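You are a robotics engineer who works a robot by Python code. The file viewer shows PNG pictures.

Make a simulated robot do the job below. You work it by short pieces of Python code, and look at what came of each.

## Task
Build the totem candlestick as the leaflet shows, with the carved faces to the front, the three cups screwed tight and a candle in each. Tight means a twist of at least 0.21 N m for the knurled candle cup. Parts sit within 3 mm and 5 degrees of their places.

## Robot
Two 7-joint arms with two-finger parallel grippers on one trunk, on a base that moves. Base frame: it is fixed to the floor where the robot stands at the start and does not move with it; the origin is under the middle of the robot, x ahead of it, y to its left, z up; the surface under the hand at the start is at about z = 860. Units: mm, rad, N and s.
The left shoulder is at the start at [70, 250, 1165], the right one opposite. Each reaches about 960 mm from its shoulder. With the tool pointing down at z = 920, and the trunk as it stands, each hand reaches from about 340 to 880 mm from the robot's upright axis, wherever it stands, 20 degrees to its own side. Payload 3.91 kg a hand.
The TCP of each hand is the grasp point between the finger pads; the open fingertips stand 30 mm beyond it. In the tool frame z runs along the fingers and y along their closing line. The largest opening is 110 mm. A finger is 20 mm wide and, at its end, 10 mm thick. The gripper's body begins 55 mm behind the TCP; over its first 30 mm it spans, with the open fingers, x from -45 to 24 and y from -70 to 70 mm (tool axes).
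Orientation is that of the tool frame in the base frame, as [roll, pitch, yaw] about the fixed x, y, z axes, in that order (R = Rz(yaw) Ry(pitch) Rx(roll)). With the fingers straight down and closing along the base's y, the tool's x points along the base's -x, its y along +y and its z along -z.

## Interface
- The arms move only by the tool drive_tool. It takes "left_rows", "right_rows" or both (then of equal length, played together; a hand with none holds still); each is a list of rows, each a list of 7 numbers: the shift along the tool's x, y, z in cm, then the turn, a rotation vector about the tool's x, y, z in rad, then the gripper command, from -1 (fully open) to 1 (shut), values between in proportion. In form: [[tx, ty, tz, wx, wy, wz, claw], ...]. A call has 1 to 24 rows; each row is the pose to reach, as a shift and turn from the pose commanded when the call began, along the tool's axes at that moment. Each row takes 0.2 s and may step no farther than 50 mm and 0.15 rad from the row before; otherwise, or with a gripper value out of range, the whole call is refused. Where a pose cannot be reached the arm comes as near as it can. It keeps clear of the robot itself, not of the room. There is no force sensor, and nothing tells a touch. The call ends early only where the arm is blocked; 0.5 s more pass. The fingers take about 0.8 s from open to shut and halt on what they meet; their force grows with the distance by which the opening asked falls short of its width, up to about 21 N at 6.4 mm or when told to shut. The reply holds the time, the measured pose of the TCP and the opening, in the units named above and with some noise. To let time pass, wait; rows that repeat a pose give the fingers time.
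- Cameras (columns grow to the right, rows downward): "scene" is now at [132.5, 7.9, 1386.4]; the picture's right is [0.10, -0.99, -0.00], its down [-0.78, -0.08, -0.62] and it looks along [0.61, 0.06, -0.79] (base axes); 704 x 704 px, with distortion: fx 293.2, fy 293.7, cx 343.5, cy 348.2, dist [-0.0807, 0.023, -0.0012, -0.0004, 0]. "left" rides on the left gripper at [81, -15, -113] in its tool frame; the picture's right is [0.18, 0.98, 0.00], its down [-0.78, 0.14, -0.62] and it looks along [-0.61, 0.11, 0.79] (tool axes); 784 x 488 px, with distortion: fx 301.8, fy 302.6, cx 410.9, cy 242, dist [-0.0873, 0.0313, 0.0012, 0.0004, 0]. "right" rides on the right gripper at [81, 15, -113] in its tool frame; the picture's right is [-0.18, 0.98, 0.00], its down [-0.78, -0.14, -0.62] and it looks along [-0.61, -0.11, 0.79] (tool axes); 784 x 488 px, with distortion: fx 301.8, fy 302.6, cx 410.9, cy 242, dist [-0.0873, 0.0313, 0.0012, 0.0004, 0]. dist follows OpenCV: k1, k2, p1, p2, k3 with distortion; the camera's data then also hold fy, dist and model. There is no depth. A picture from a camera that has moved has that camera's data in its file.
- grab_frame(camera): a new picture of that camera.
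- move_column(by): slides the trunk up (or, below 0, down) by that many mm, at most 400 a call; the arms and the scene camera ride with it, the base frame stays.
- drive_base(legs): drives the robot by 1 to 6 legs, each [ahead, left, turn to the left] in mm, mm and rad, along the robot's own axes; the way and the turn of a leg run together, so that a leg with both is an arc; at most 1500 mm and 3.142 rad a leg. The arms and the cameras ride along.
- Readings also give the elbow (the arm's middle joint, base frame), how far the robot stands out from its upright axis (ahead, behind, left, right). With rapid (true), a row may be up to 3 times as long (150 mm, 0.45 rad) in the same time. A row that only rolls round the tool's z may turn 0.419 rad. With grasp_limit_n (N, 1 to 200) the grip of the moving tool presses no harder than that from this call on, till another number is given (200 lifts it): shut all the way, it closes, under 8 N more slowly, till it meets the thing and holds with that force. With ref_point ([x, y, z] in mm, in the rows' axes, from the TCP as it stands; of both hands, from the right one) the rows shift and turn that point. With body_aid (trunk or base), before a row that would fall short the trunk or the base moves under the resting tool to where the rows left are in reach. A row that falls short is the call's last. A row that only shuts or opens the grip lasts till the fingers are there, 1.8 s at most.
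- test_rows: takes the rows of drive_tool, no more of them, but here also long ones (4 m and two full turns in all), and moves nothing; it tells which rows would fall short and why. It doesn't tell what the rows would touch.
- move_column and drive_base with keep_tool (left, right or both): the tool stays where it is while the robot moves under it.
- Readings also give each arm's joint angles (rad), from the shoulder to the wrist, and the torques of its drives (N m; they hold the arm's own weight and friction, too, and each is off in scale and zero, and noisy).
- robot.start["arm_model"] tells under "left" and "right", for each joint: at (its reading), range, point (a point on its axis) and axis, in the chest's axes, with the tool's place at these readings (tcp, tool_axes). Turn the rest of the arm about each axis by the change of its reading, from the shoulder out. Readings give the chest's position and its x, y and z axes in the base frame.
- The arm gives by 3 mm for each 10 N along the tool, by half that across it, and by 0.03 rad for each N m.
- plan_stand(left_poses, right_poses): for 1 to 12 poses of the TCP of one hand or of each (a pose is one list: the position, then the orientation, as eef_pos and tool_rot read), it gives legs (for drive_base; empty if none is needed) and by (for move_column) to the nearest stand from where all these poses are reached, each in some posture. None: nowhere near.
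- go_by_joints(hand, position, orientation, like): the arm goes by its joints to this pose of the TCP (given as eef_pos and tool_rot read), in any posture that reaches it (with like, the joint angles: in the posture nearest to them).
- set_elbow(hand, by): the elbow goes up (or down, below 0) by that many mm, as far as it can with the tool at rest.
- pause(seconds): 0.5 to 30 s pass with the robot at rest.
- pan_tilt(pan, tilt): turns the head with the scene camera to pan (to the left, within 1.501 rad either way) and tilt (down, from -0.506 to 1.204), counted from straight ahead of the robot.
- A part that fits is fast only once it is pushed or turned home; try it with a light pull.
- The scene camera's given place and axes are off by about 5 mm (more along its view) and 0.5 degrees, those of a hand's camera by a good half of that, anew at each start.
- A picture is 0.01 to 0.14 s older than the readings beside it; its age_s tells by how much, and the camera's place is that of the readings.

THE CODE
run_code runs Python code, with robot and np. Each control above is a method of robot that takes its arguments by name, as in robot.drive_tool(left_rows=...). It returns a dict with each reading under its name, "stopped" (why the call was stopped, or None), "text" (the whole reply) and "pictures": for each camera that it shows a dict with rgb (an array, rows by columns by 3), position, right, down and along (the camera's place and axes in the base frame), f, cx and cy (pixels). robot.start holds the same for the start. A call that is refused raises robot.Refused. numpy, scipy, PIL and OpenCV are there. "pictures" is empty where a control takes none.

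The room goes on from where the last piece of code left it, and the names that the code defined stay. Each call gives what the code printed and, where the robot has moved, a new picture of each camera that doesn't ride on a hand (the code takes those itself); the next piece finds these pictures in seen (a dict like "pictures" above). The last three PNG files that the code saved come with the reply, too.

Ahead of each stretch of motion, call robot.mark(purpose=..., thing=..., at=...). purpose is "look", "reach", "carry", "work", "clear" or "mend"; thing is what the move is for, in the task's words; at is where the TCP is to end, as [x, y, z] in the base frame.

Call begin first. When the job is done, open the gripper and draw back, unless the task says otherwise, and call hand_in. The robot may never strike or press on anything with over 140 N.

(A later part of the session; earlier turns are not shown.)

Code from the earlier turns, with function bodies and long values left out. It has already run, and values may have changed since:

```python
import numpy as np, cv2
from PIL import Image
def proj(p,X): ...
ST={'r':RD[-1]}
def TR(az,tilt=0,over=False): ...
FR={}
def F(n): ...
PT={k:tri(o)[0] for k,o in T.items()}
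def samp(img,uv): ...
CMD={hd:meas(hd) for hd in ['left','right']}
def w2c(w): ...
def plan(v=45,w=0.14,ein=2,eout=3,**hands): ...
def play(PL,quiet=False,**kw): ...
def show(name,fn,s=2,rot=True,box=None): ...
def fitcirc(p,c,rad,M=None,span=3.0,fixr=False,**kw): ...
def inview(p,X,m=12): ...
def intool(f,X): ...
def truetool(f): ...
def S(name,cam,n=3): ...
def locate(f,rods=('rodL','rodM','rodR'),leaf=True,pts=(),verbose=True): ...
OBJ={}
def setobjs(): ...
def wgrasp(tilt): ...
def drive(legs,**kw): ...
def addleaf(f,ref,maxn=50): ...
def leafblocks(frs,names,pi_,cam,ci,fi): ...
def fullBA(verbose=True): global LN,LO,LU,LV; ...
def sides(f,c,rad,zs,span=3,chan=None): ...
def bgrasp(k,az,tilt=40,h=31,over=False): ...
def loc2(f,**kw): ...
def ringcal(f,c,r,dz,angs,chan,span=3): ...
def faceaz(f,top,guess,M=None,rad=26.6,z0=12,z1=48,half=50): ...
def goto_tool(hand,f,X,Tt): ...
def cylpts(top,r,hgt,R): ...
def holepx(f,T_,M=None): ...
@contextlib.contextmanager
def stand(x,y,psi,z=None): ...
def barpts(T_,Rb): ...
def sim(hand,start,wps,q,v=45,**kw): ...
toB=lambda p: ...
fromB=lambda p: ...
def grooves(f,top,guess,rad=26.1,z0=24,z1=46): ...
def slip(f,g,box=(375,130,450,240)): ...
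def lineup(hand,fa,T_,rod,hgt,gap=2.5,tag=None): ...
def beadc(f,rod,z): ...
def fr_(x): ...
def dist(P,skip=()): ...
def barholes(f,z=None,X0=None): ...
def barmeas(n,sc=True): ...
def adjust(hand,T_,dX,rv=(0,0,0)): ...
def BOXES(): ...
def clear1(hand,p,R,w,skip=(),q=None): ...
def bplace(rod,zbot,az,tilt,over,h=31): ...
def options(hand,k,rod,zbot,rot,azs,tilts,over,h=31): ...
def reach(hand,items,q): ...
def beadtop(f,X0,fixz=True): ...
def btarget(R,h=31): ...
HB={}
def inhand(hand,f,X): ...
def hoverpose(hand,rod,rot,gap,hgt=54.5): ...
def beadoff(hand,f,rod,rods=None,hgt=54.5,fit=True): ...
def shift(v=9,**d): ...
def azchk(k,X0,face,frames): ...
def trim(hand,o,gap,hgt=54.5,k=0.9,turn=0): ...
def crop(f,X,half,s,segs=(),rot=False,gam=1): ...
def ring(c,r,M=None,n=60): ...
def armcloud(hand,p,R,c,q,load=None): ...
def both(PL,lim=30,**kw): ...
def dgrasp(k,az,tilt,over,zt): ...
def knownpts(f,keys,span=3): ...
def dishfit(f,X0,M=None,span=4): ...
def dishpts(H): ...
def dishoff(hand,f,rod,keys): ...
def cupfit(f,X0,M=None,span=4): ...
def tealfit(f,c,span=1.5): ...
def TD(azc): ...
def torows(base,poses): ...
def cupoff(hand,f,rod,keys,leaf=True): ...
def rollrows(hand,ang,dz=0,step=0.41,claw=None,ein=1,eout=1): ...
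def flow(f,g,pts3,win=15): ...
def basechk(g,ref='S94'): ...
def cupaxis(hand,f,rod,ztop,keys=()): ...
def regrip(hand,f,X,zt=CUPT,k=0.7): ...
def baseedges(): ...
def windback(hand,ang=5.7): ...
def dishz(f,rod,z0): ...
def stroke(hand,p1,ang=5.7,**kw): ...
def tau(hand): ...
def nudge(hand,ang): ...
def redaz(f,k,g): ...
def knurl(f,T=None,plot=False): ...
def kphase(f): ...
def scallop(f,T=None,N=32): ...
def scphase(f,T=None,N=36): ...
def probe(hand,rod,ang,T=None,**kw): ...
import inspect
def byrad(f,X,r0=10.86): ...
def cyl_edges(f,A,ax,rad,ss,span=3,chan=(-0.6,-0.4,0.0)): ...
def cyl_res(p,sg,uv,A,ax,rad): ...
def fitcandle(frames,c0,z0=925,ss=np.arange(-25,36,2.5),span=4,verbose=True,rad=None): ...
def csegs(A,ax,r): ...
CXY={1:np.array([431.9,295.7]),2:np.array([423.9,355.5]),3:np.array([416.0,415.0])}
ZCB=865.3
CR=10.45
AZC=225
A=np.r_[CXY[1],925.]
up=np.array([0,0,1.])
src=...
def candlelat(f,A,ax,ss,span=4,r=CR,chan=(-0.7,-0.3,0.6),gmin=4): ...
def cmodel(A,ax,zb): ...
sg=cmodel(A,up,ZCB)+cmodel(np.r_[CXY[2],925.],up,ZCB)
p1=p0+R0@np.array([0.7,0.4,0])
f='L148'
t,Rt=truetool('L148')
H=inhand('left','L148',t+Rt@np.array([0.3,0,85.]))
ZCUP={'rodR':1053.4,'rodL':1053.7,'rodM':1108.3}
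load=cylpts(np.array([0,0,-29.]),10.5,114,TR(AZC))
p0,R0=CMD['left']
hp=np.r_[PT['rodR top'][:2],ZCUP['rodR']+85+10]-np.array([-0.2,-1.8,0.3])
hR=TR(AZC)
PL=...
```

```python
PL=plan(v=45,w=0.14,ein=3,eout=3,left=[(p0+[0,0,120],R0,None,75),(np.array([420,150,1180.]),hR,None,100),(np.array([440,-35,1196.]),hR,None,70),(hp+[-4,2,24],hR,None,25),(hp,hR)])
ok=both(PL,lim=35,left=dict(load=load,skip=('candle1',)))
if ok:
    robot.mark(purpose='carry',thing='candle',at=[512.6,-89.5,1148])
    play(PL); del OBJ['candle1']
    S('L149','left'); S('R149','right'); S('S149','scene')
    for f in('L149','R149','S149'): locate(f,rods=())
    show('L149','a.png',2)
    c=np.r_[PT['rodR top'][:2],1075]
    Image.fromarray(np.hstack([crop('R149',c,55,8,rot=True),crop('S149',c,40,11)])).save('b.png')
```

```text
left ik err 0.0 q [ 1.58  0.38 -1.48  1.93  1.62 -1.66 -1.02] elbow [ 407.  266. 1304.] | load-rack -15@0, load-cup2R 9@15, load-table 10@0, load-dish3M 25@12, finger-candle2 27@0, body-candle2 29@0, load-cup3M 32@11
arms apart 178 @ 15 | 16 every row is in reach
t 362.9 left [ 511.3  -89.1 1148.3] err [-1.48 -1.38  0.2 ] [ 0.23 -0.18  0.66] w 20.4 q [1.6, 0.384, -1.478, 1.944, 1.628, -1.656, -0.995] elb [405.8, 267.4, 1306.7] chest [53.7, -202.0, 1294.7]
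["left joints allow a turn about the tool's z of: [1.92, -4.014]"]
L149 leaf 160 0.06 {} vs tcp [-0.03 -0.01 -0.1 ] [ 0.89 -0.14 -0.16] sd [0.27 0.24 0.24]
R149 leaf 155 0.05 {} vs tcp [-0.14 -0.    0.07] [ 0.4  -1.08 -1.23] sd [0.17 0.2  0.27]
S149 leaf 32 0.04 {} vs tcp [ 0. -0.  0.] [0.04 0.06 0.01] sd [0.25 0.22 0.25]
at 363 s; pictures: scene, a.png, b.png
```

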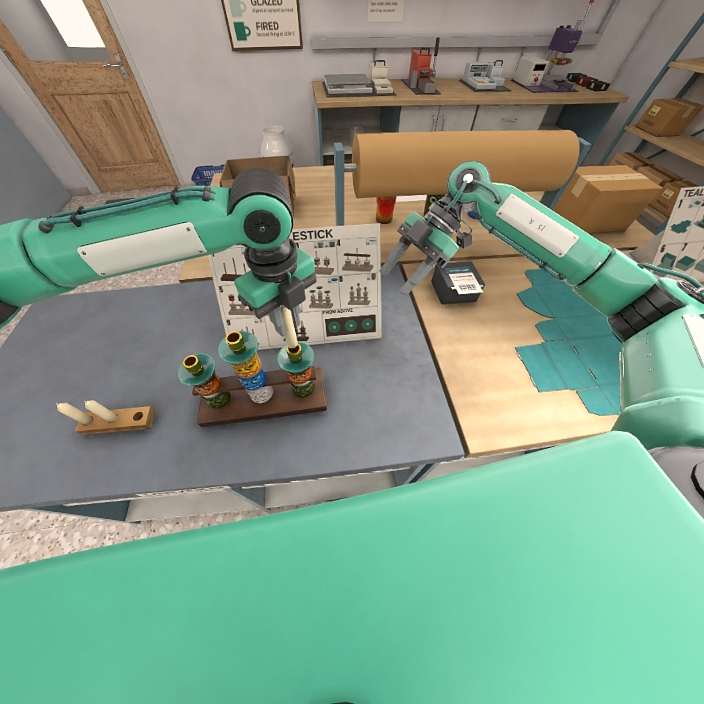

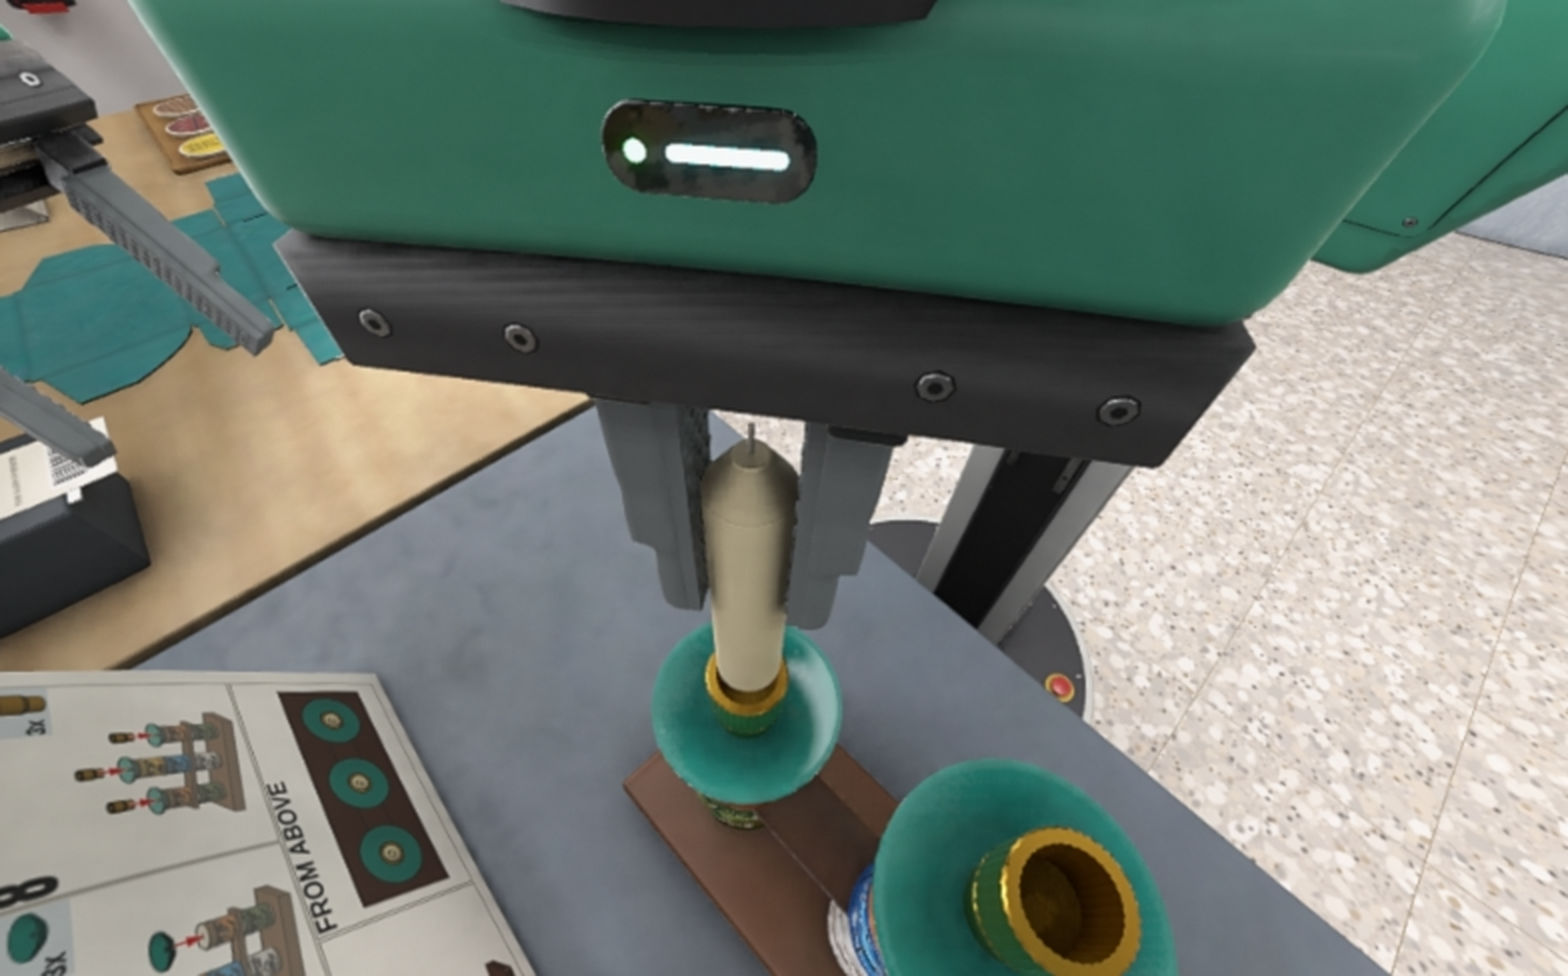

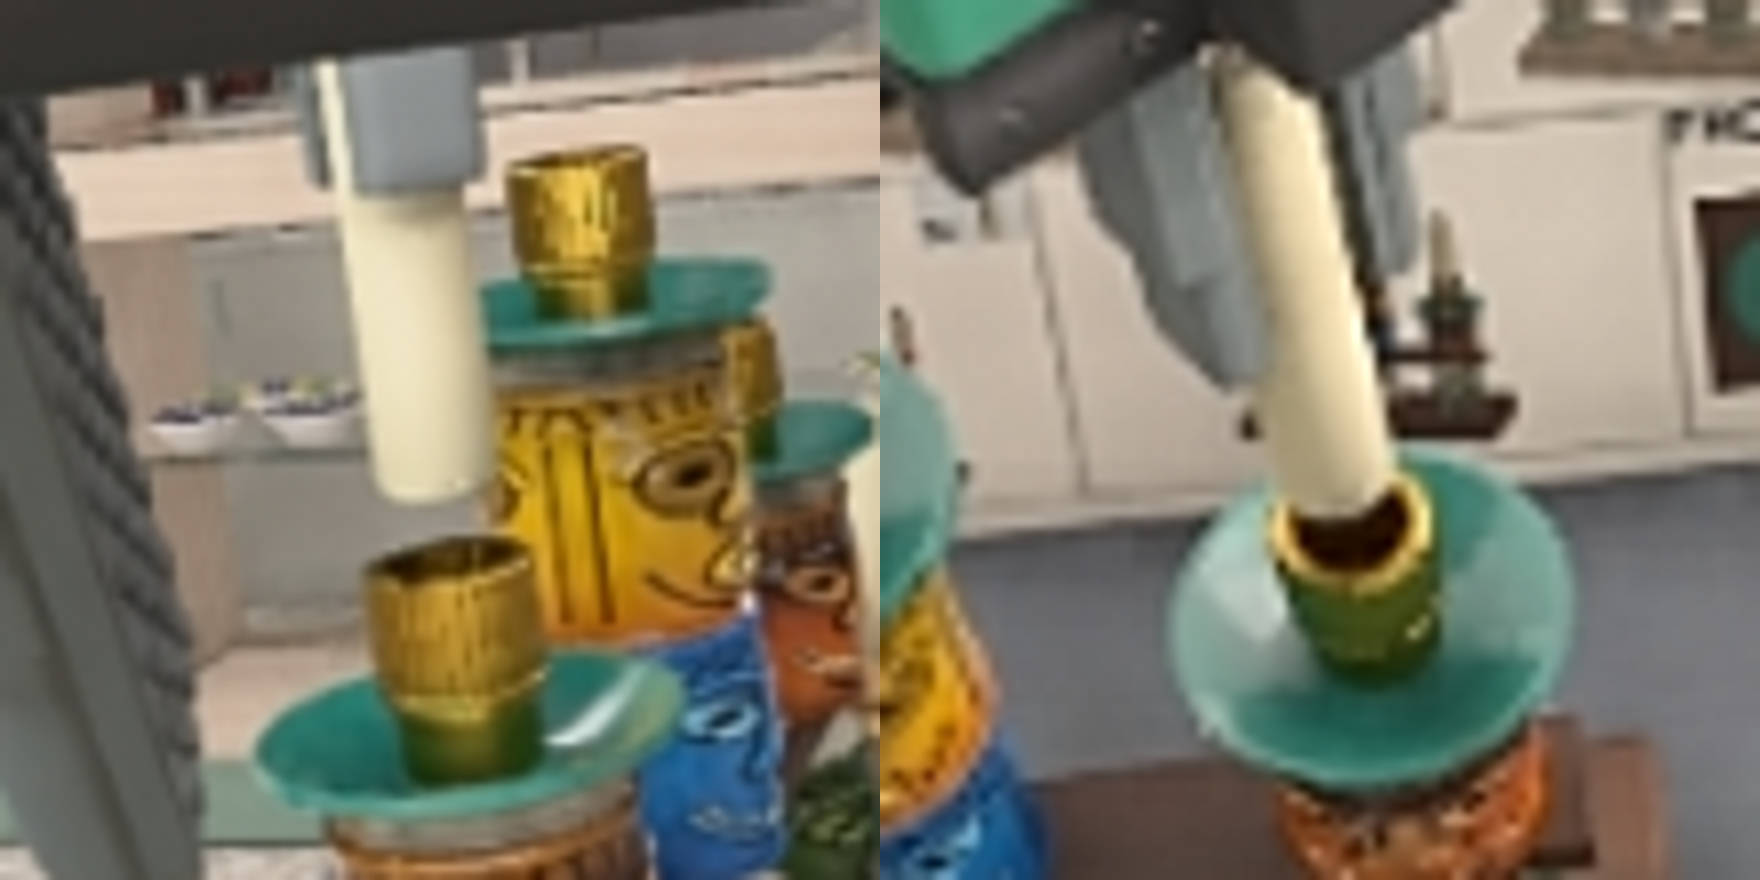

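```python
def cuprim(f,rod,span=3):
    X0=np.r_[PT[rod+' top'][:2],ZCUP[rod]]; p=F(f); c=np.array(p['position']); a0=np.degrees(np.arctan2(*(c-X0)[1::-1]))
    return X0,a0
def latof(f,c,zs,r,span=3,chan=None):
    a,b=sides(f,c,r,zs,span,chan); return (a+b)/2,(a-b)/2
np.set_printoptions(linewidth=200)
X0=np.r_[PT['rodR top'][:2],ZCUP['rodR']]
for f in('L149','R149','S149'):
    c=np.array(F(f)['position']); d=(X0-c)[:2]; print(f,'looks along',np.degrees(np.arctan2(d[1],d[0])).round(1),'dist',np.linalg.norm(X0-c).round())
    zs=np.arange(1066,1116,4.); m,w=latof(f,X0,zs,CR,span=4 if f[0]!='S' else 2); print(' candle mid',m.round(2),'\n half',w.round(2))
    zs=np.arange(1034,1053,2.); m,w=latof(f,X0,zs,14.2,span=2.5 if f[0]!='S' else 1.5); print(' cup mid',m.round(2),'\n half',w.round(2))
f='L149'; X0,a0=cuprim(f,'rodR')
o1=fitcirc(F(f),X0,10.85,span=2,angs=a0+np.arange(-75,76,4),chan=(0.5,0.5,0),fixr=True); print('inner',(o1['c']-X0).round(2),o1['n'],o1['rms'])
o2=fitcirc(F(f),X0,14.2,span=2,angs=a0+np.arange(-120,121,4),chan=(-1,0,0)); print('outer',(o2['c']-X0).round(2),o2['r'],o2['n'],o2['rms'])
XM=np.r_[PT['rodM top'][:2],ZCUP['rodM']]; o3=fitcirc(F(f),XM,10.85,span=4,n=72,chan=(0.5,0.5,0)); print('cupM',(o3['c']-XM).round(2),o3['r'],o3['n'])
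t,Rt=truetool(f); B=t+Rt@H['T']; print('bottom by tool',B-X0,'lean',np.degrees((Rt@H['ax'])[:2]))
o4=fitcirc(F(f),B,CR,span=3,angs=a0+np.arange(-80,81,4),chan=(0,0,-1)); print('bottom edge',(o4['c']-X0).round(2),o4['r'],o4['n'],o4['rms'])
sg=[ring(X0,10.85),ring(X0,14.2),ring(B,CR)]
Image.fromarray(np.hstack([crop('L149',X0,32,14,segs=sg,rot=True),crop('R149',X0+[0,0,8],28,16,segs=sg,rot=True)])).save('a.png')
```

```text
L149 looks along -124.4 dist 219.0
 candle mid [  nan  0.78 -0.41 -0.35 -0.32 -0.32 -0.34 -0.33 -0.31 -0.41  0.64  0.9    nan] 
 half [  nan 12.12 10.7  10.62 10.73 10.71 10.61 10.68 10.68 10.66 11.95 11.12   nan]
 cup mid [-0.01 -0.09 -0.14  0.06  0.13  0.16  0.17  0.15  0.14  0.23] 
 half [12.61 12.95 13.43 13.82 14.05 14.22 14.33 14.43 14.44 14.42]
R149 looks along 120.8 dist 407.0
 candle mid [ 1.31 -0.22 -2.47 -0.54 -0.25 -0.55 -0.66 -0.61 -0.57  0.53  0.43 -1.88 -0.28] 
 half [ 7.1  10.05 12.54 10.49 10.13 10.41 10.46 10.36 10.46  9.23  9.61 11.69 10.43]
 cup mid [ 0.34 -0.07 -0.02 -1.38 -1.47   nan  0.04 -0.01 -1.57 -1.66] 
 half [14.25 14.68 14.56 16.01 16.02   nan 14.34 14.33 15.72 15.81]
S149 looks along 17.2 dist 578.0
 candle mid [-0.33  1.09 -0.31 -0.21  1.83  1.79  1.82  1.01   nan  1.7   1.89  1.54   nan] 
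 half [ 9.96 11.38  9.99  9.83 12.11 12.21 11.74 11.15   nan 11.57 11.83 11.8    nan]
 cup mid [-0.05 -0.22   nan  0.91  0.72  0.63  0.48  0.36   nan   nan] 
 half [14.22 14.29   nan 13.2  13.89 14.12 14.26 14.42   nan   nan]
inner [-0.16 -0.23  0.  ] 38 0.07569469377104701
outer [ 0.13 -0.24  0.  ] 14.491746917058524 44 0.22380587922781675
cupM [-0.33 -0.39  0.  ] 10.882913046181496 72
bottom by tool [0.01 0.81 9.77] lean [ 0.03 -0.1 ]
bottom edge [-1.01 -0.88  9.77] 10.691356094628468 41 0.09873133514446976
at 363 s; pictures: a.png
```

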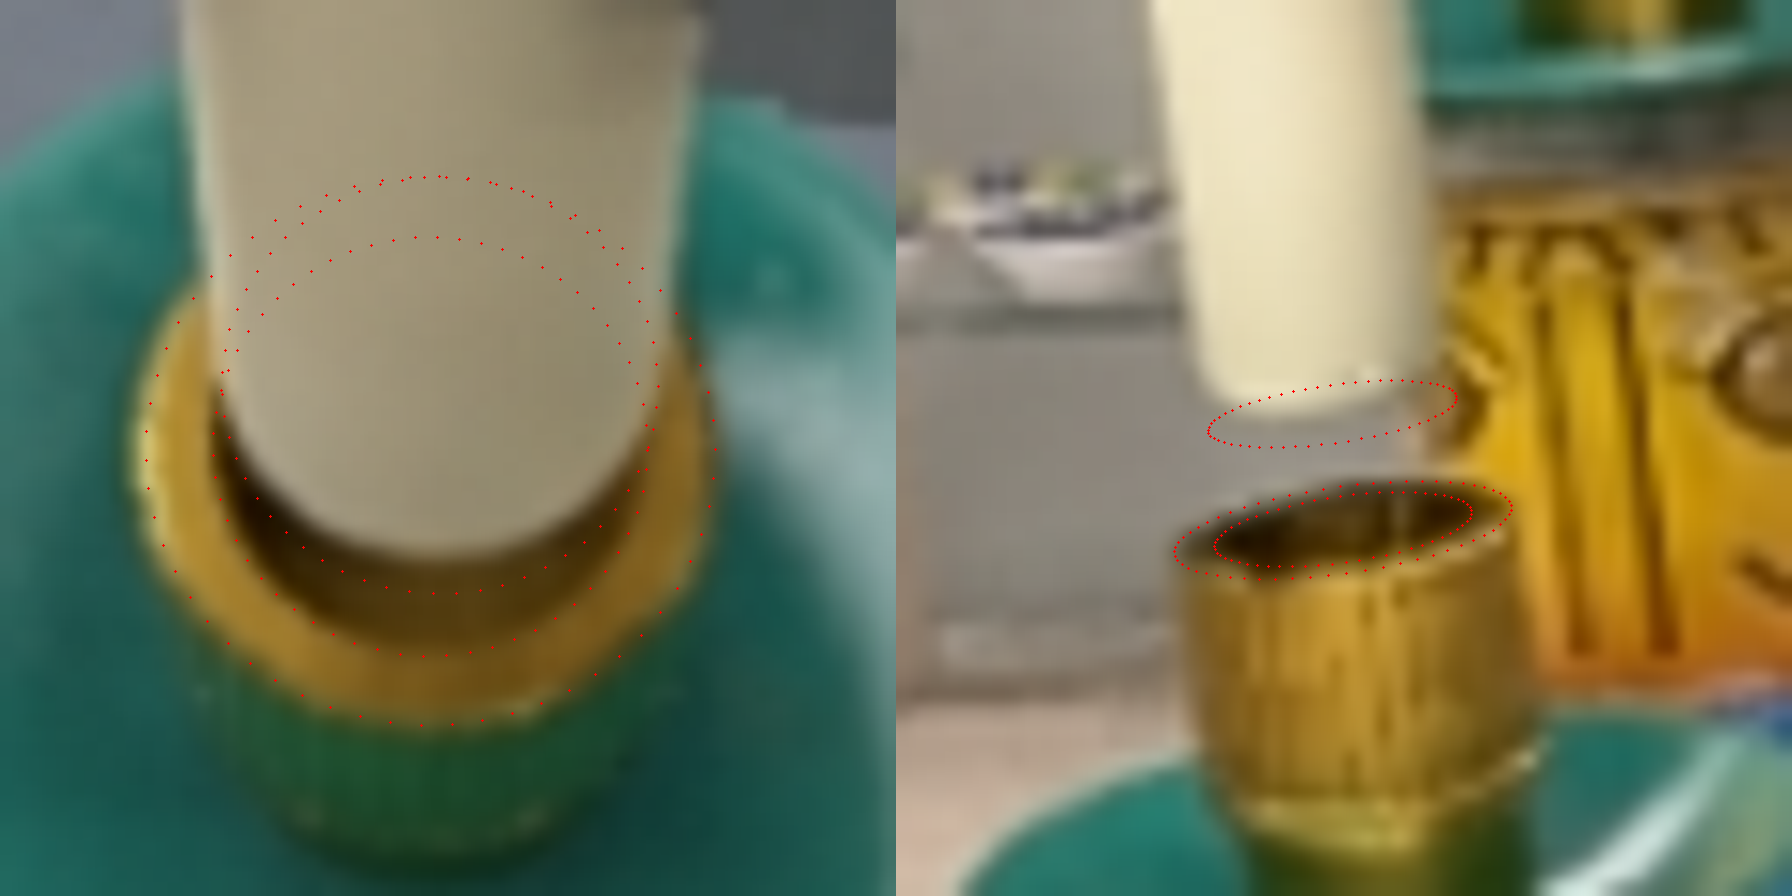

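```python
def rect(f,X0,z0,z1,half=20,s=16,marks=(CR,14.2)):
    "view on the upright plane through X0, square to the camera; picture's left = camera's left"
    p=F(f); d=(X0-np.array(p['position']))[:2]; d/=np.linalg.norm(d); l=np.r_[-d[1],d[0],0]
    u=np.arange(half,-half,-1/s); z=np.arange(z1,z0,-1/s); U,Z=np.meshgrid(u,z)
    P=np.r_[X0[:2],0]+U[...,None]*l+Z[...,None]*[0,0,1]; uv=proj(p,P.reshape(-1,3)).reshape(U.shape+(2,)).astype(np.float32)
    im=cv2.remap(FR[f]['rgb'],uv[...,0],uv[...,1],cv2.INTER_CUBIC).copy()
    for m in marks:
        for sg in(1,-1): im[::8,int(round((half-sg*m)*s))]=(255,0,0)
    for zz in np.arange(np.ceil(z0/5)*5,z1,5):
        y=int((z1-zz)*s); im[y:y+1,:12]=(0,0,255); cv2.putText(im,f'{zz:.0f}',(14,y+5),0,0.45,(0,0,255),1)
    return im
Image.fromarray(np.hstack([rect(f,X0,1025,1105,s=13) for f in('L149','R149','S149')])).save('a.png')
```

```text
at 363 s; pictures: a.png
```

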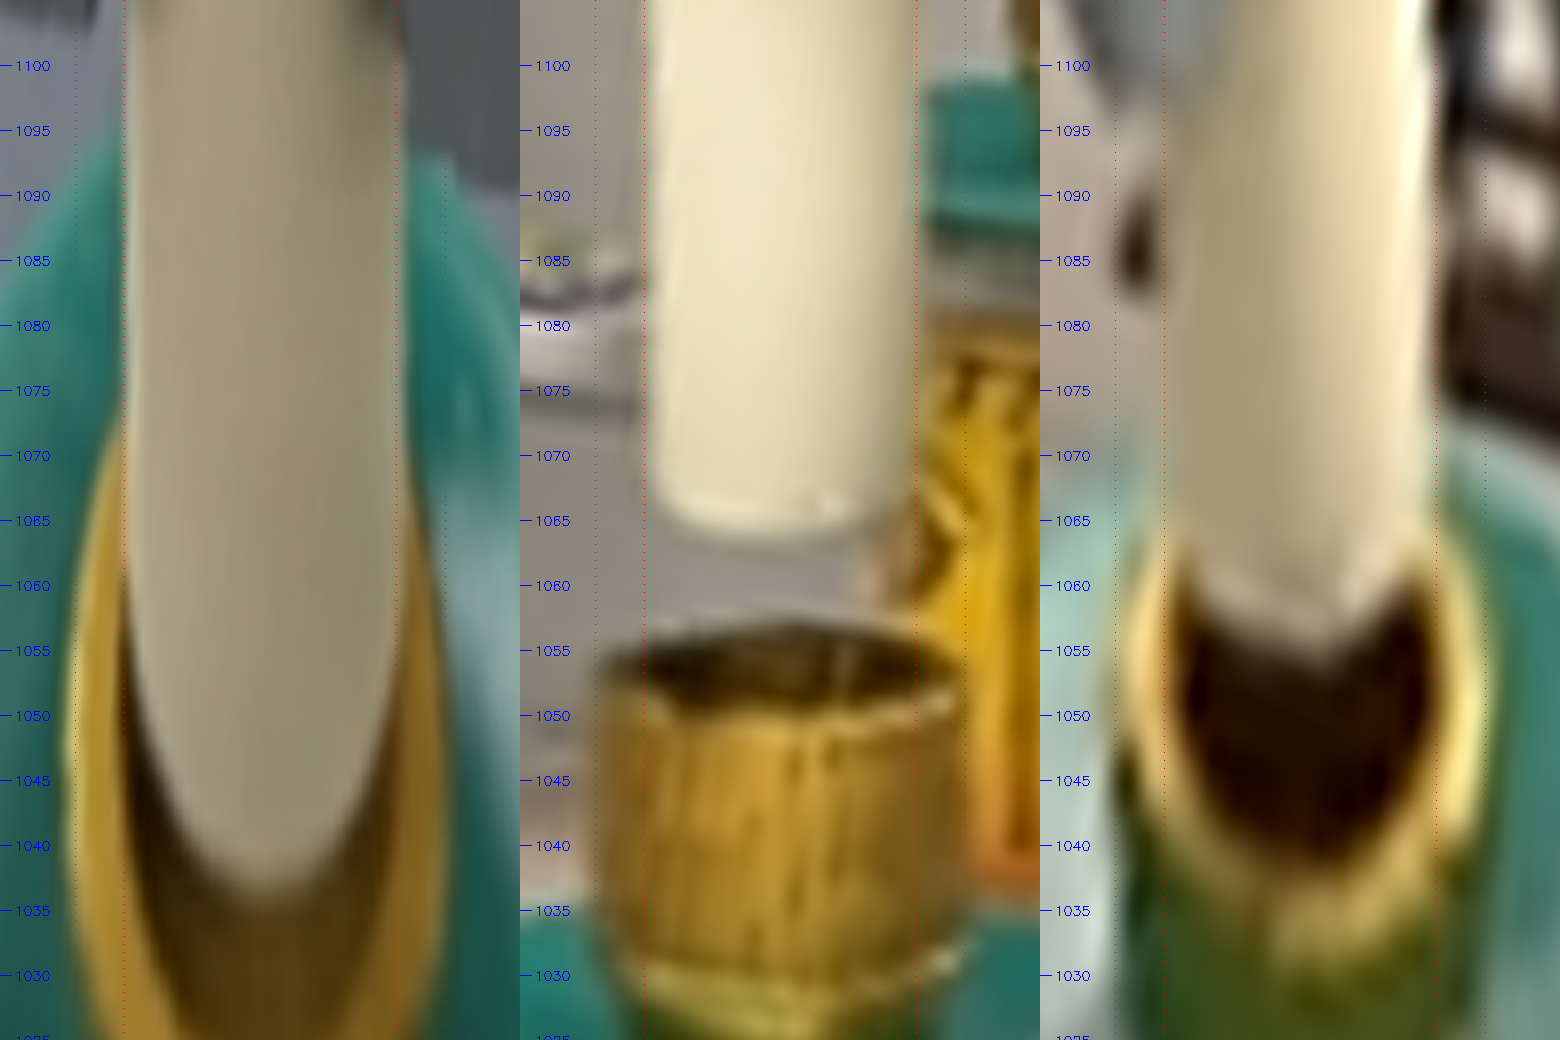

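```python
H['T']=np.array([0.3,0,82.3])
def candoff(rod,fl,fr,zl,zr,cupz=(1046,1048,1050,1052),show_=True,others=()):
    X0=np.r_[PT[rod+' top'][:2],ZCUP[rod]]; A=[];b=[]
    for f,zs in((fl,zl),(fr,zr)):
        if f is None: continue
        locate(f,rods=()); d=(X0-np.array(F(f)['position']))[:2]; d/=np.linalg.norm(d)
        m,w=latof(f,X0,zs,CR,span=3 if f[0]!='S' else 1.5); k=np.abs(w-(10.65 if f[0]=='L' else 10.4))<0.3
        print(f,'candle',m[k].round(2)); A.append([-d[1],d[0]]); b.append(np.median(m[k]) if k.any() else np.nan)
    t,Rt=truetool(fl); B=t+Rt@HB['left']['T']; print('bottom by tool',(B-X0).round(2),'lean',np.degrees((Rt@HB['left']['ax'])[:2]).round(2))
    if len(b)==2: print('by outlines',np.linalg.solve(A,b).round(2))
    _,a0=cuprim(fl,rod); o2=fitcirc(F(fl),X0,14.2,span=2,angs=a0+np.arange(-120,121,4),chan=(-1,0,0))
    if o2: print('cup outer',(o2['c']-X0).round(2),round(o2['r'],2),o2['n'])
    for k in others:
        XM=np.r_[PT[k+' top'][:2],ZCUP[k]]
        if inview(F(fl),XM,20): o3=fitcirc(F(fl),XM,10.85,span=3,n=72,chan=(0.5,0.5,0)); print(k,(o3['c']-XM).round(2),round(o3['r'],2),o3['n'])
    return B-X0
robot.mark(purpose='carry',thing='candle',at=[512.6,-89.5,1116])
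shift(v=8,left=[-0.1,-0.9,-11.0])
S('L150','left'); S('R150','right')
candoff('rodR','L150','R150',np.arange(1066,1092,3.),np.arange(1060,1098,3.),others=('rodM',))
Image.fromarray(np.hstack([rect(f,X0,1020,1095,s=13) for f in('L150','R150')])).save('a.png')
```

```text
t 363.8 left [ 511.7  -89.4 1137.3] err [-0.98 -0.78  0.2 ] [ 0.23 -0.18  0.66] w 20.4 q [1.587, 0.382, -1.501, 1.946, 1.606, -1.637, -0.995] elb [408.3, 269.5, 1305.5] chest [54.9, -202.7, 1297.1]
["left joints allow a turn about the tool's z of: [1.92, -4.014]"]
L150 leaf 175 0.06 {} vs tcp [ 0.   0.  -0.1] [ 1.29 -0.66 -0.18] sd [0.26 0.22 0.23]
L150 candle [0.61 0.64 0.67 0.65 0.64 0.69 0.74 0.67]
R150 leaf 156 0.06 {} vs tcp [-0.14  0.    0.09] [ 0.42 -0.92 -1.22] sd [0.18 0.2  0.27]
R150 candle [-0.76 -0.81 -0.79 -0.6  -0.58 -0.73 -0.75 -1.02 -0.95]
bottom by tool [0.76 0.09 1.42] lean [ 0.05 -0.13]
by outlines [0.85 0.06]
cup outer [ 0.38 -0.12  0.  ] 14.32 50
rodM [-0.36 -0.26  0.  ] 10.91 72
at 364 s; pictures: scene, a.png
```

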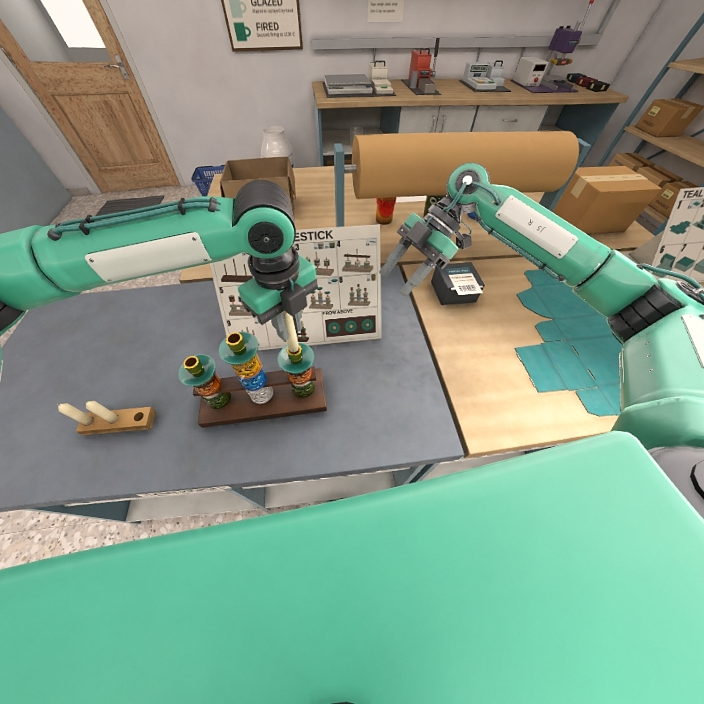

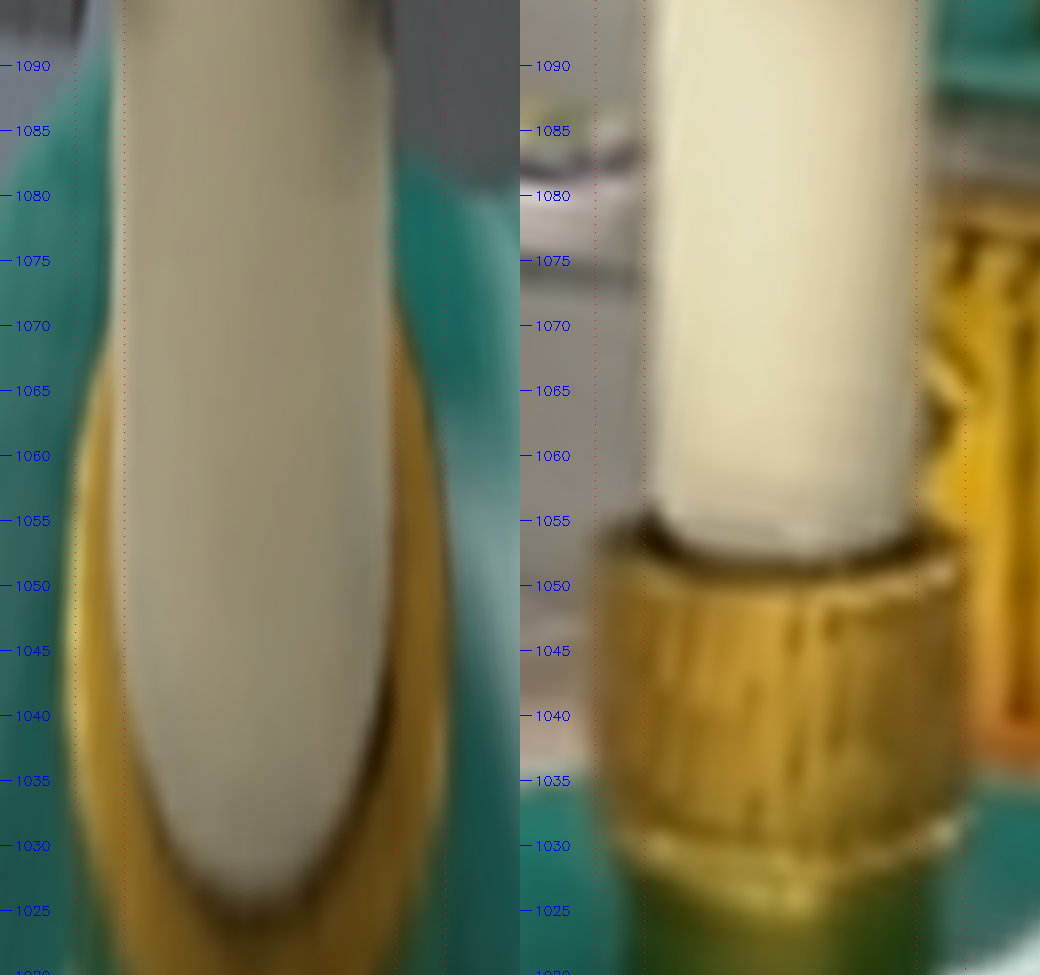

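```python
p0,R0=CMD['left']; print(ST['r']['left_joint torques'])
play({'left':[(p0+[-0.75,-0.1,-0.8],R0,1.0),(p0+[-0.75,-0.1,-3],R0,1.0),(p0+[-0.75,-0.1,-5.4],R0,1.0)]}); print(ST['r']['left_joint torques'])
S('L151','left'); S('R151','right')
candoff('rodR','L151','R151',np.arange(1066,1088,3.),np.arange(1060,1098,3.),others=('rodM',))
Image.fromarray(np.hstack([rect(f,X0,1020,1095,s=10) for f in('L151','R151')])).save('a.png')
```

```text
[22.99, -0.12, 9.28, -1.23, -0.07, 0.05, -0.13]
t 364.7 left [ 511.1  -89.3 1131.8] err [-0.83 -0.58  0.1 ] [ 0.23 -0.18  0.66] w 20.4 q [1.58, 0.384, -1.508, 1.951, 1.595, -1.63, -0.991] elb [406.1, 266.1, 1300.1] chest [54.8, -202.6, 1297.1]
["left joints allow a turn about the tool's z of: [1.92, -4.014]"]
[22.86, 0.23, 9.05, -1.46, -0.04, -0.02, -0.14]
L151 leaf 174 0.08 {} vs tcp [-0.03 -0.01 -0.11] [ 0.42 -0.55 -0.05] sd [0.25 0.24 0.24]
L151 candle [-0.58 -0.62 -0.57 -0.62 -0.52 -0.5  -0.55]
R151 leaf 161 0.05 {} vs tcp [-0.14 -0.01  0.08] [ 0.33 -1.01 -1.08] sd [0.18 0.2  0.27]
R151 candle [ 0.59  0.27  0.68  0.67  0.36  0.54  0.42  0.15  0.41  0.17 -0.08]
bottom by tool [-0.68  0.18 -3.92] lean [ 0.03 -0.1 ]
by outlines [-0.57  0.17]
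cup outer [ 0.09 -0.12  0.  ] 14.51 48
rodM [-0.46 -0.28  0.  ] 10.91 65
at 365 s; pictures: scene, a.png
```

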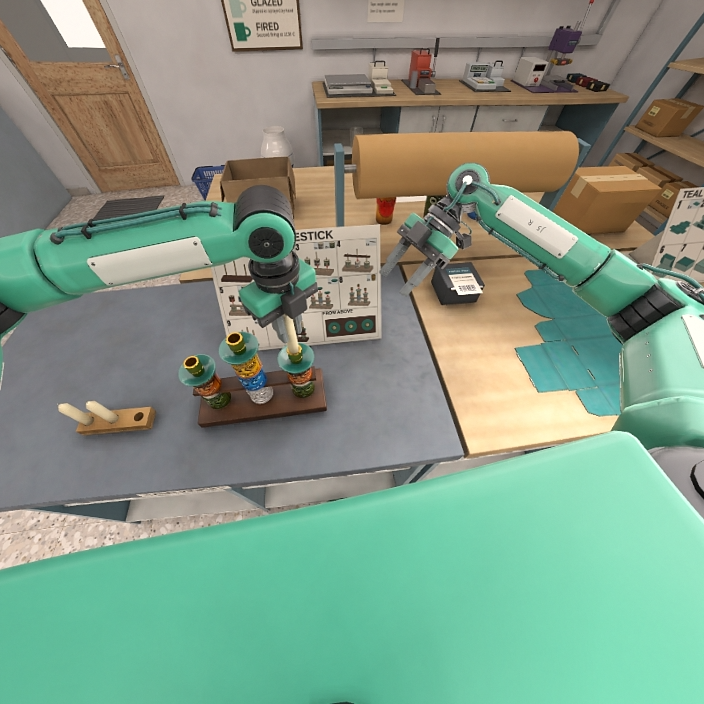

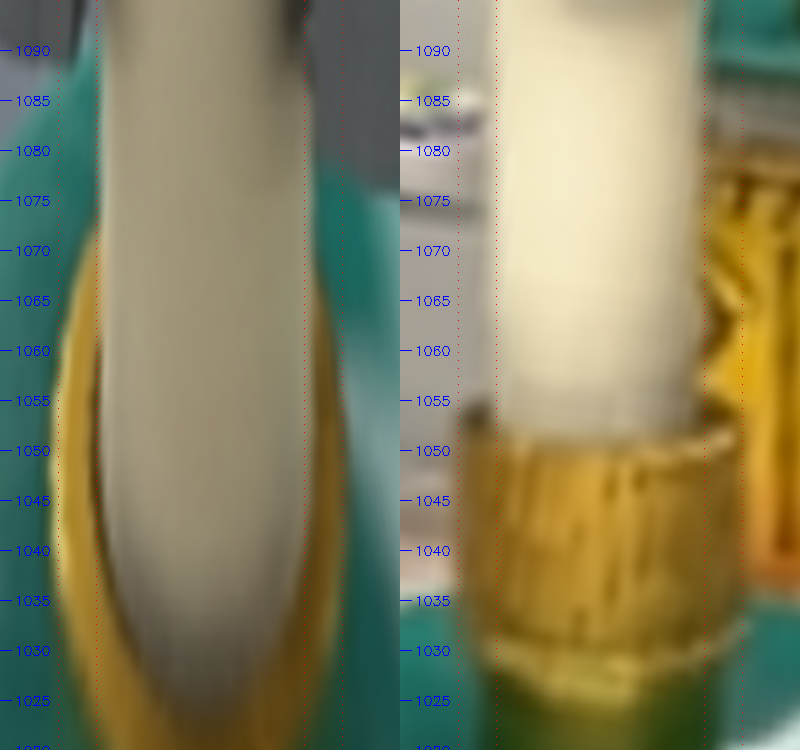

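```python
ims=[]
for f in('L149','L151'):
    XM=np.r_[PT['rodM top'][:2],ZCUP['rodM']]; o3=fitcirc(F(f),XM,10.85,span=4,n=72,chan=(0.5,0.5,0)); c=o3['c']
    ims.append(crop(f,c-[0,0,5],45,10,segs=[ring(c-[0,0,d],10.85,n=40) for d in(0,16,20,24)],rot=True,gam=0.55))
Image.fromarray(np.hstack(ims)).save('a.png')
f='L149'; p=F(f); o3=fitcirc(p,XM,10.85,span=4,n=72,chan=(0.5,0.5,0)); c=o3['c']; d=(c-np.array(p['position']))[:2]; a1=np.arctan2(d[1],d[0])
ds=np.arange(2,30,0.5); Aa=a1+np.radians(np.arange(-40,41,4))
pr=[samp(p['rgb'],proj(p,c+np.c_[10.85*np.cos(Aa),10.85*np.sin(Aa),-dd+0*Aa])).mean() for dd in ds]; print(dict(zip(ds.tolist(),np.round(pr,1).tolist())))
```

```text
{2.0: 28.2, 2.5: 28.8, 3.0: 28.9, 3.5: 28.7, 4.0: 28.4, 4.5: 28.2, 5.0: 27.8, 5.5: 27.5, 6.0: 27.2, 6.5: 26.9, 7.0: 26.7, 7.5: 26.4, 8.0: 26.2, 8.5: 25.7, 9.0: 25.3, 9.5: 24.9, 10.0: 24.5, 10.5: 24.0, 11.0: 23.5, 11.5: 22.8, 12.0: 22.0, 12.5: 21.4, 13.0: 21.0, 13.5: 20.5, 14.0: 19.7, 14.5: 18.8, 15.0: 18.1, 15.5: 17.3, 16.0: 16.7, 16.5: 16.1, 17.0: 15.2, 17.5: 14.5, 18.0: 14.1, 18.5: 14.0, 19.0: 15.0, 19.5: 17.1, 20.0: 19.8, 20.5: 22.3, 21.0: 23.7, 21.5: 24.1, 22.0: 23.9, 22.5: 23.5, 23.0: 23.2, 23.5: 23.1, 24.0: 23.1, 24.5: 23.3, 25.0: 23.5, 25.5: 23.9, 26.0: 24.0, 26.5: 24.1, 27.0: 24.1, 27.5: 24.1, 28.0: 24.1, 28.5: 24.0, 29.0: 23.9, 29.5: 23.8}
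at 365 s; pictures: a.png
```

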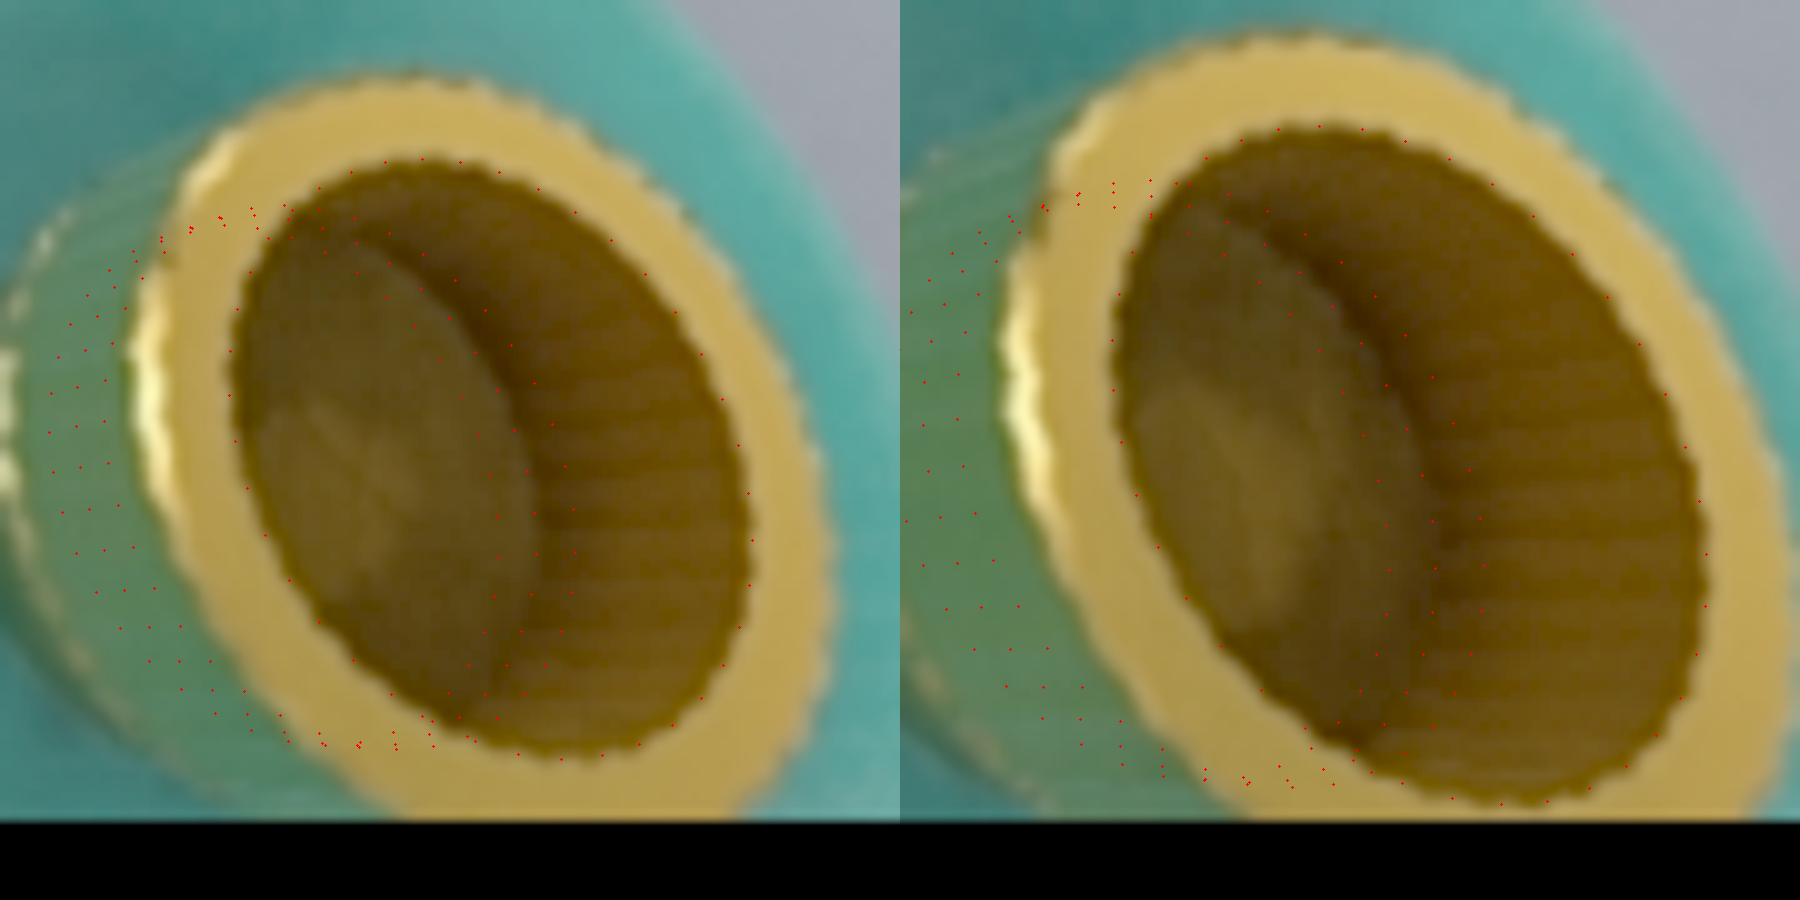

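```python
robot.mark(purpose='carry',thing='candle',at=[512.6,-89.5,1116])
shift(v=7,left=[0.45,-0.1,-18.0]); print(ST['r']['left_joint torques'])
S('L152','left'); S('R152','right')
candoff('rodR','L152','R152',np.arange(1056,1074,2.),np.arange(1060,1082,2.),others=('rodM',))
Image.fromarray(np.hstack([crop(f,truetool(f)[0],60,7,rot=True) for f in('L151','L152')])).save('a.png')
```

```text
t 365.8 left [ 512.4  -88.6 1115.8] err [0.02 0.22 2.1 ] [ 0.23 -0.18  0.66] w 20.4 q [1.555, 0.382, -1.524, 1.948, 1.566, -1.614, -0.997] elb [403.3, 267.0, 1294.4] chest [53.6, -200.5, 1298.2]
["left joints allow a turn about the tool's z of: [1.92, -4.014]"]
[19.86, -0.19, 6.28, -1.13, -0.12, 0.1, -0.21]
L152 leaf 187 0.07 {} vs tcp [-0.01 -0.02 -0.13] [ 0.23 -1.64  0.88] sd [0.25 0.22 0.23]
L152 candle [0.44 0.43 0.44 0.44 0.46 0.47 0.52]
R152 leaf 157 0.05 {} vs tcp [ 0.02 -0.01 -0.06] [ 0.8  -1.63 -0.55] sd [0.17 0.2  0.23]
R152 candle [-0.34 -0.16  0.19 -0.17 -0.28 -0.25]
bottom by tool [  0.44  -0.11 -19.03] lean [ 0.02 -0.12]
by outlines [ 0.38 -0.23]
cup outer [ 0.35 -0.1   0.  ] 14.37 50
rodM [-0.29 -0.22  0.  ] 10.92 61
at 366 s; pictures: scene, a.png
```

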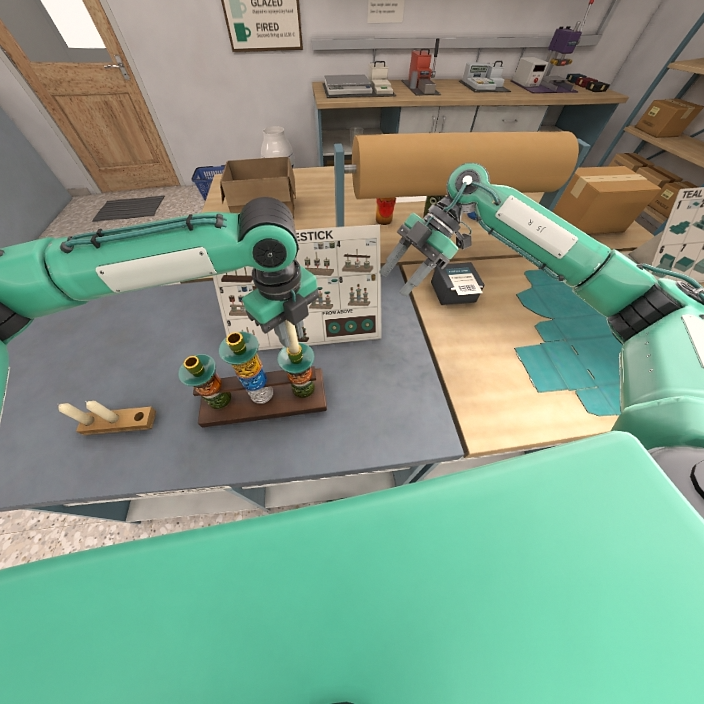

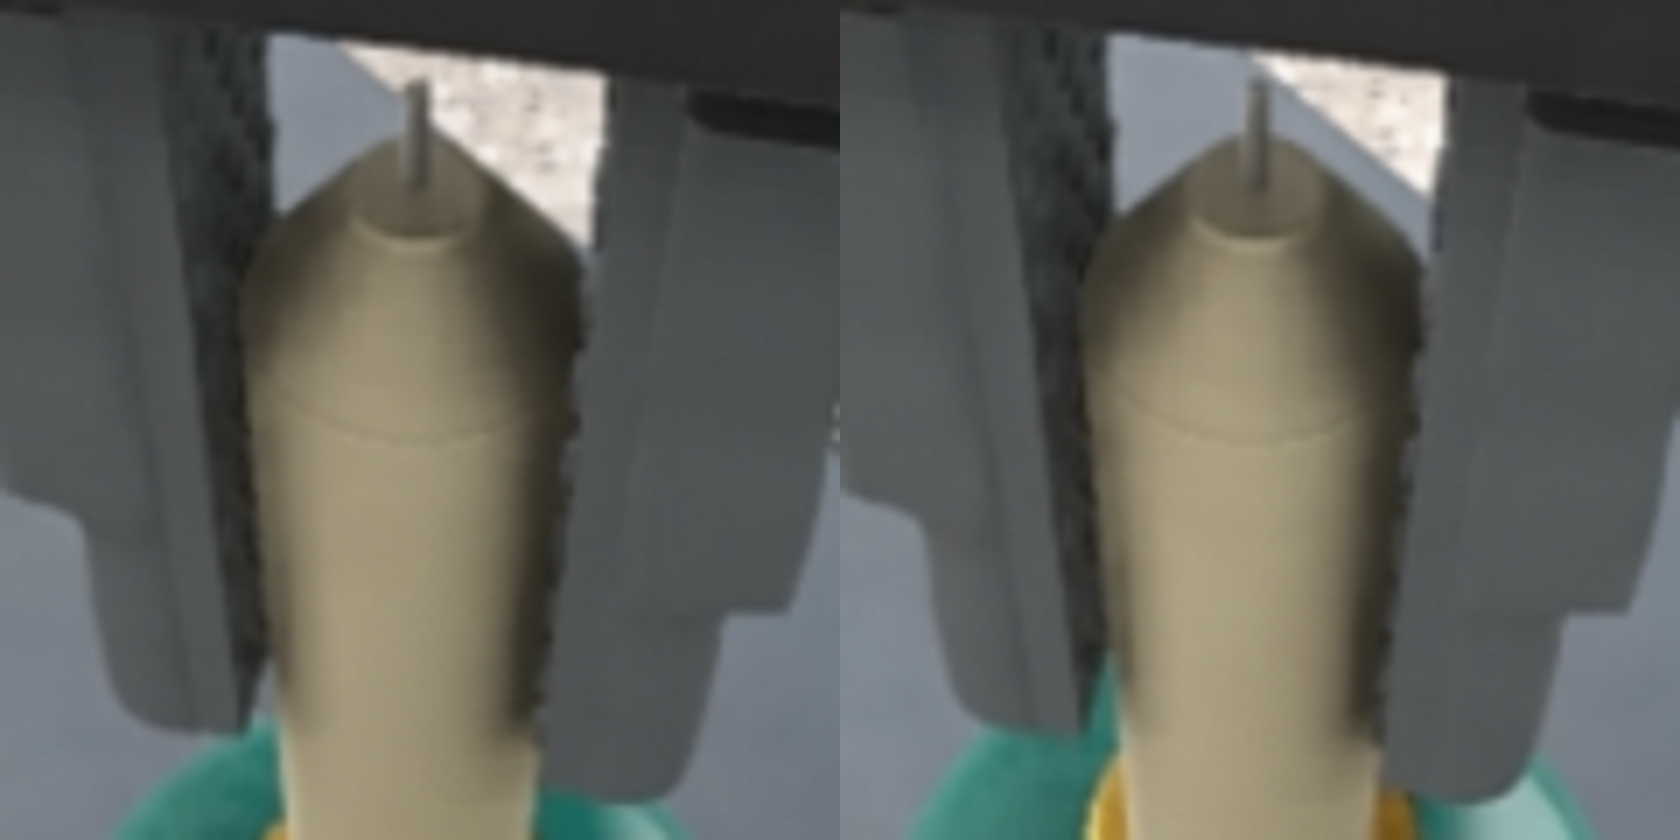

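```python
robot.mark(purpose='work',thing='candle',at=[512.6,-89.5,1116])
p0,R0=CMD['left']; play({'left':[(p0+[0,0,-2.0],R0,1.0)]}); print(ST['r']['left_joint torques'])
S('L153','left'); S('R153','right')
candoff('rodR','L153','R153',np.arange(1056,1074,2.),np.arange(1060,1082,2.),others=('rodM',))
Image.fromarray(np.hstack([crop(f,truetool(f)[0]-[0,0,20],70,6,rot=True) for f in('L152','L153')])).save('a.png')
```

```text
t 366.1 left [ 512.5  -88.7 1115.7] err [0.12 0.12 4.  ] [ 0.23 -0.18  0.55] w 20.4 q [1.555, 0.382, -1.524, 1.946, 1.566, -1.614, -0.997] elb [406.8, 267.2, 1294.7] chest [53.4, -200.6, 1298.1]
["left joints allow a turn about the tool's z of: [1.92, -4.014]"]
[17.48, -0.29, 4.27, -1.38, -0.22, 0.14, -0.19]
L153 leaf 187 0.07 {} vs tcp [-0.02 -0.01 -0.03] [ 0.14 -1.48  0.8 ] sd [0.23 0.21 0.23]
L153 candle [0.52 0.54 0.51 0.5  0.48 0.5  0.59 0.74 0.61]
R153 leaf 160 0.07 {} vs tcp [-0.06 -0.03  0.15] [ 1.17 -1.49 -0.46] sd [0.19 0.2  0.25]
R153 candle [-0.3  -0.03 -0.21 -0.3  -0.28]
bottom by tool [  0.52  -0.18 -19.17] lean [ 0.03 -0.11]
by outlines [ 0.47 -0.24]
cup outer [ 0.4  -0.04  0.  ] 14.33 48
rodM [-0.25 -0.2   0.  ] 10.93 61
at 366 s; pictures: scene, a.png
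```

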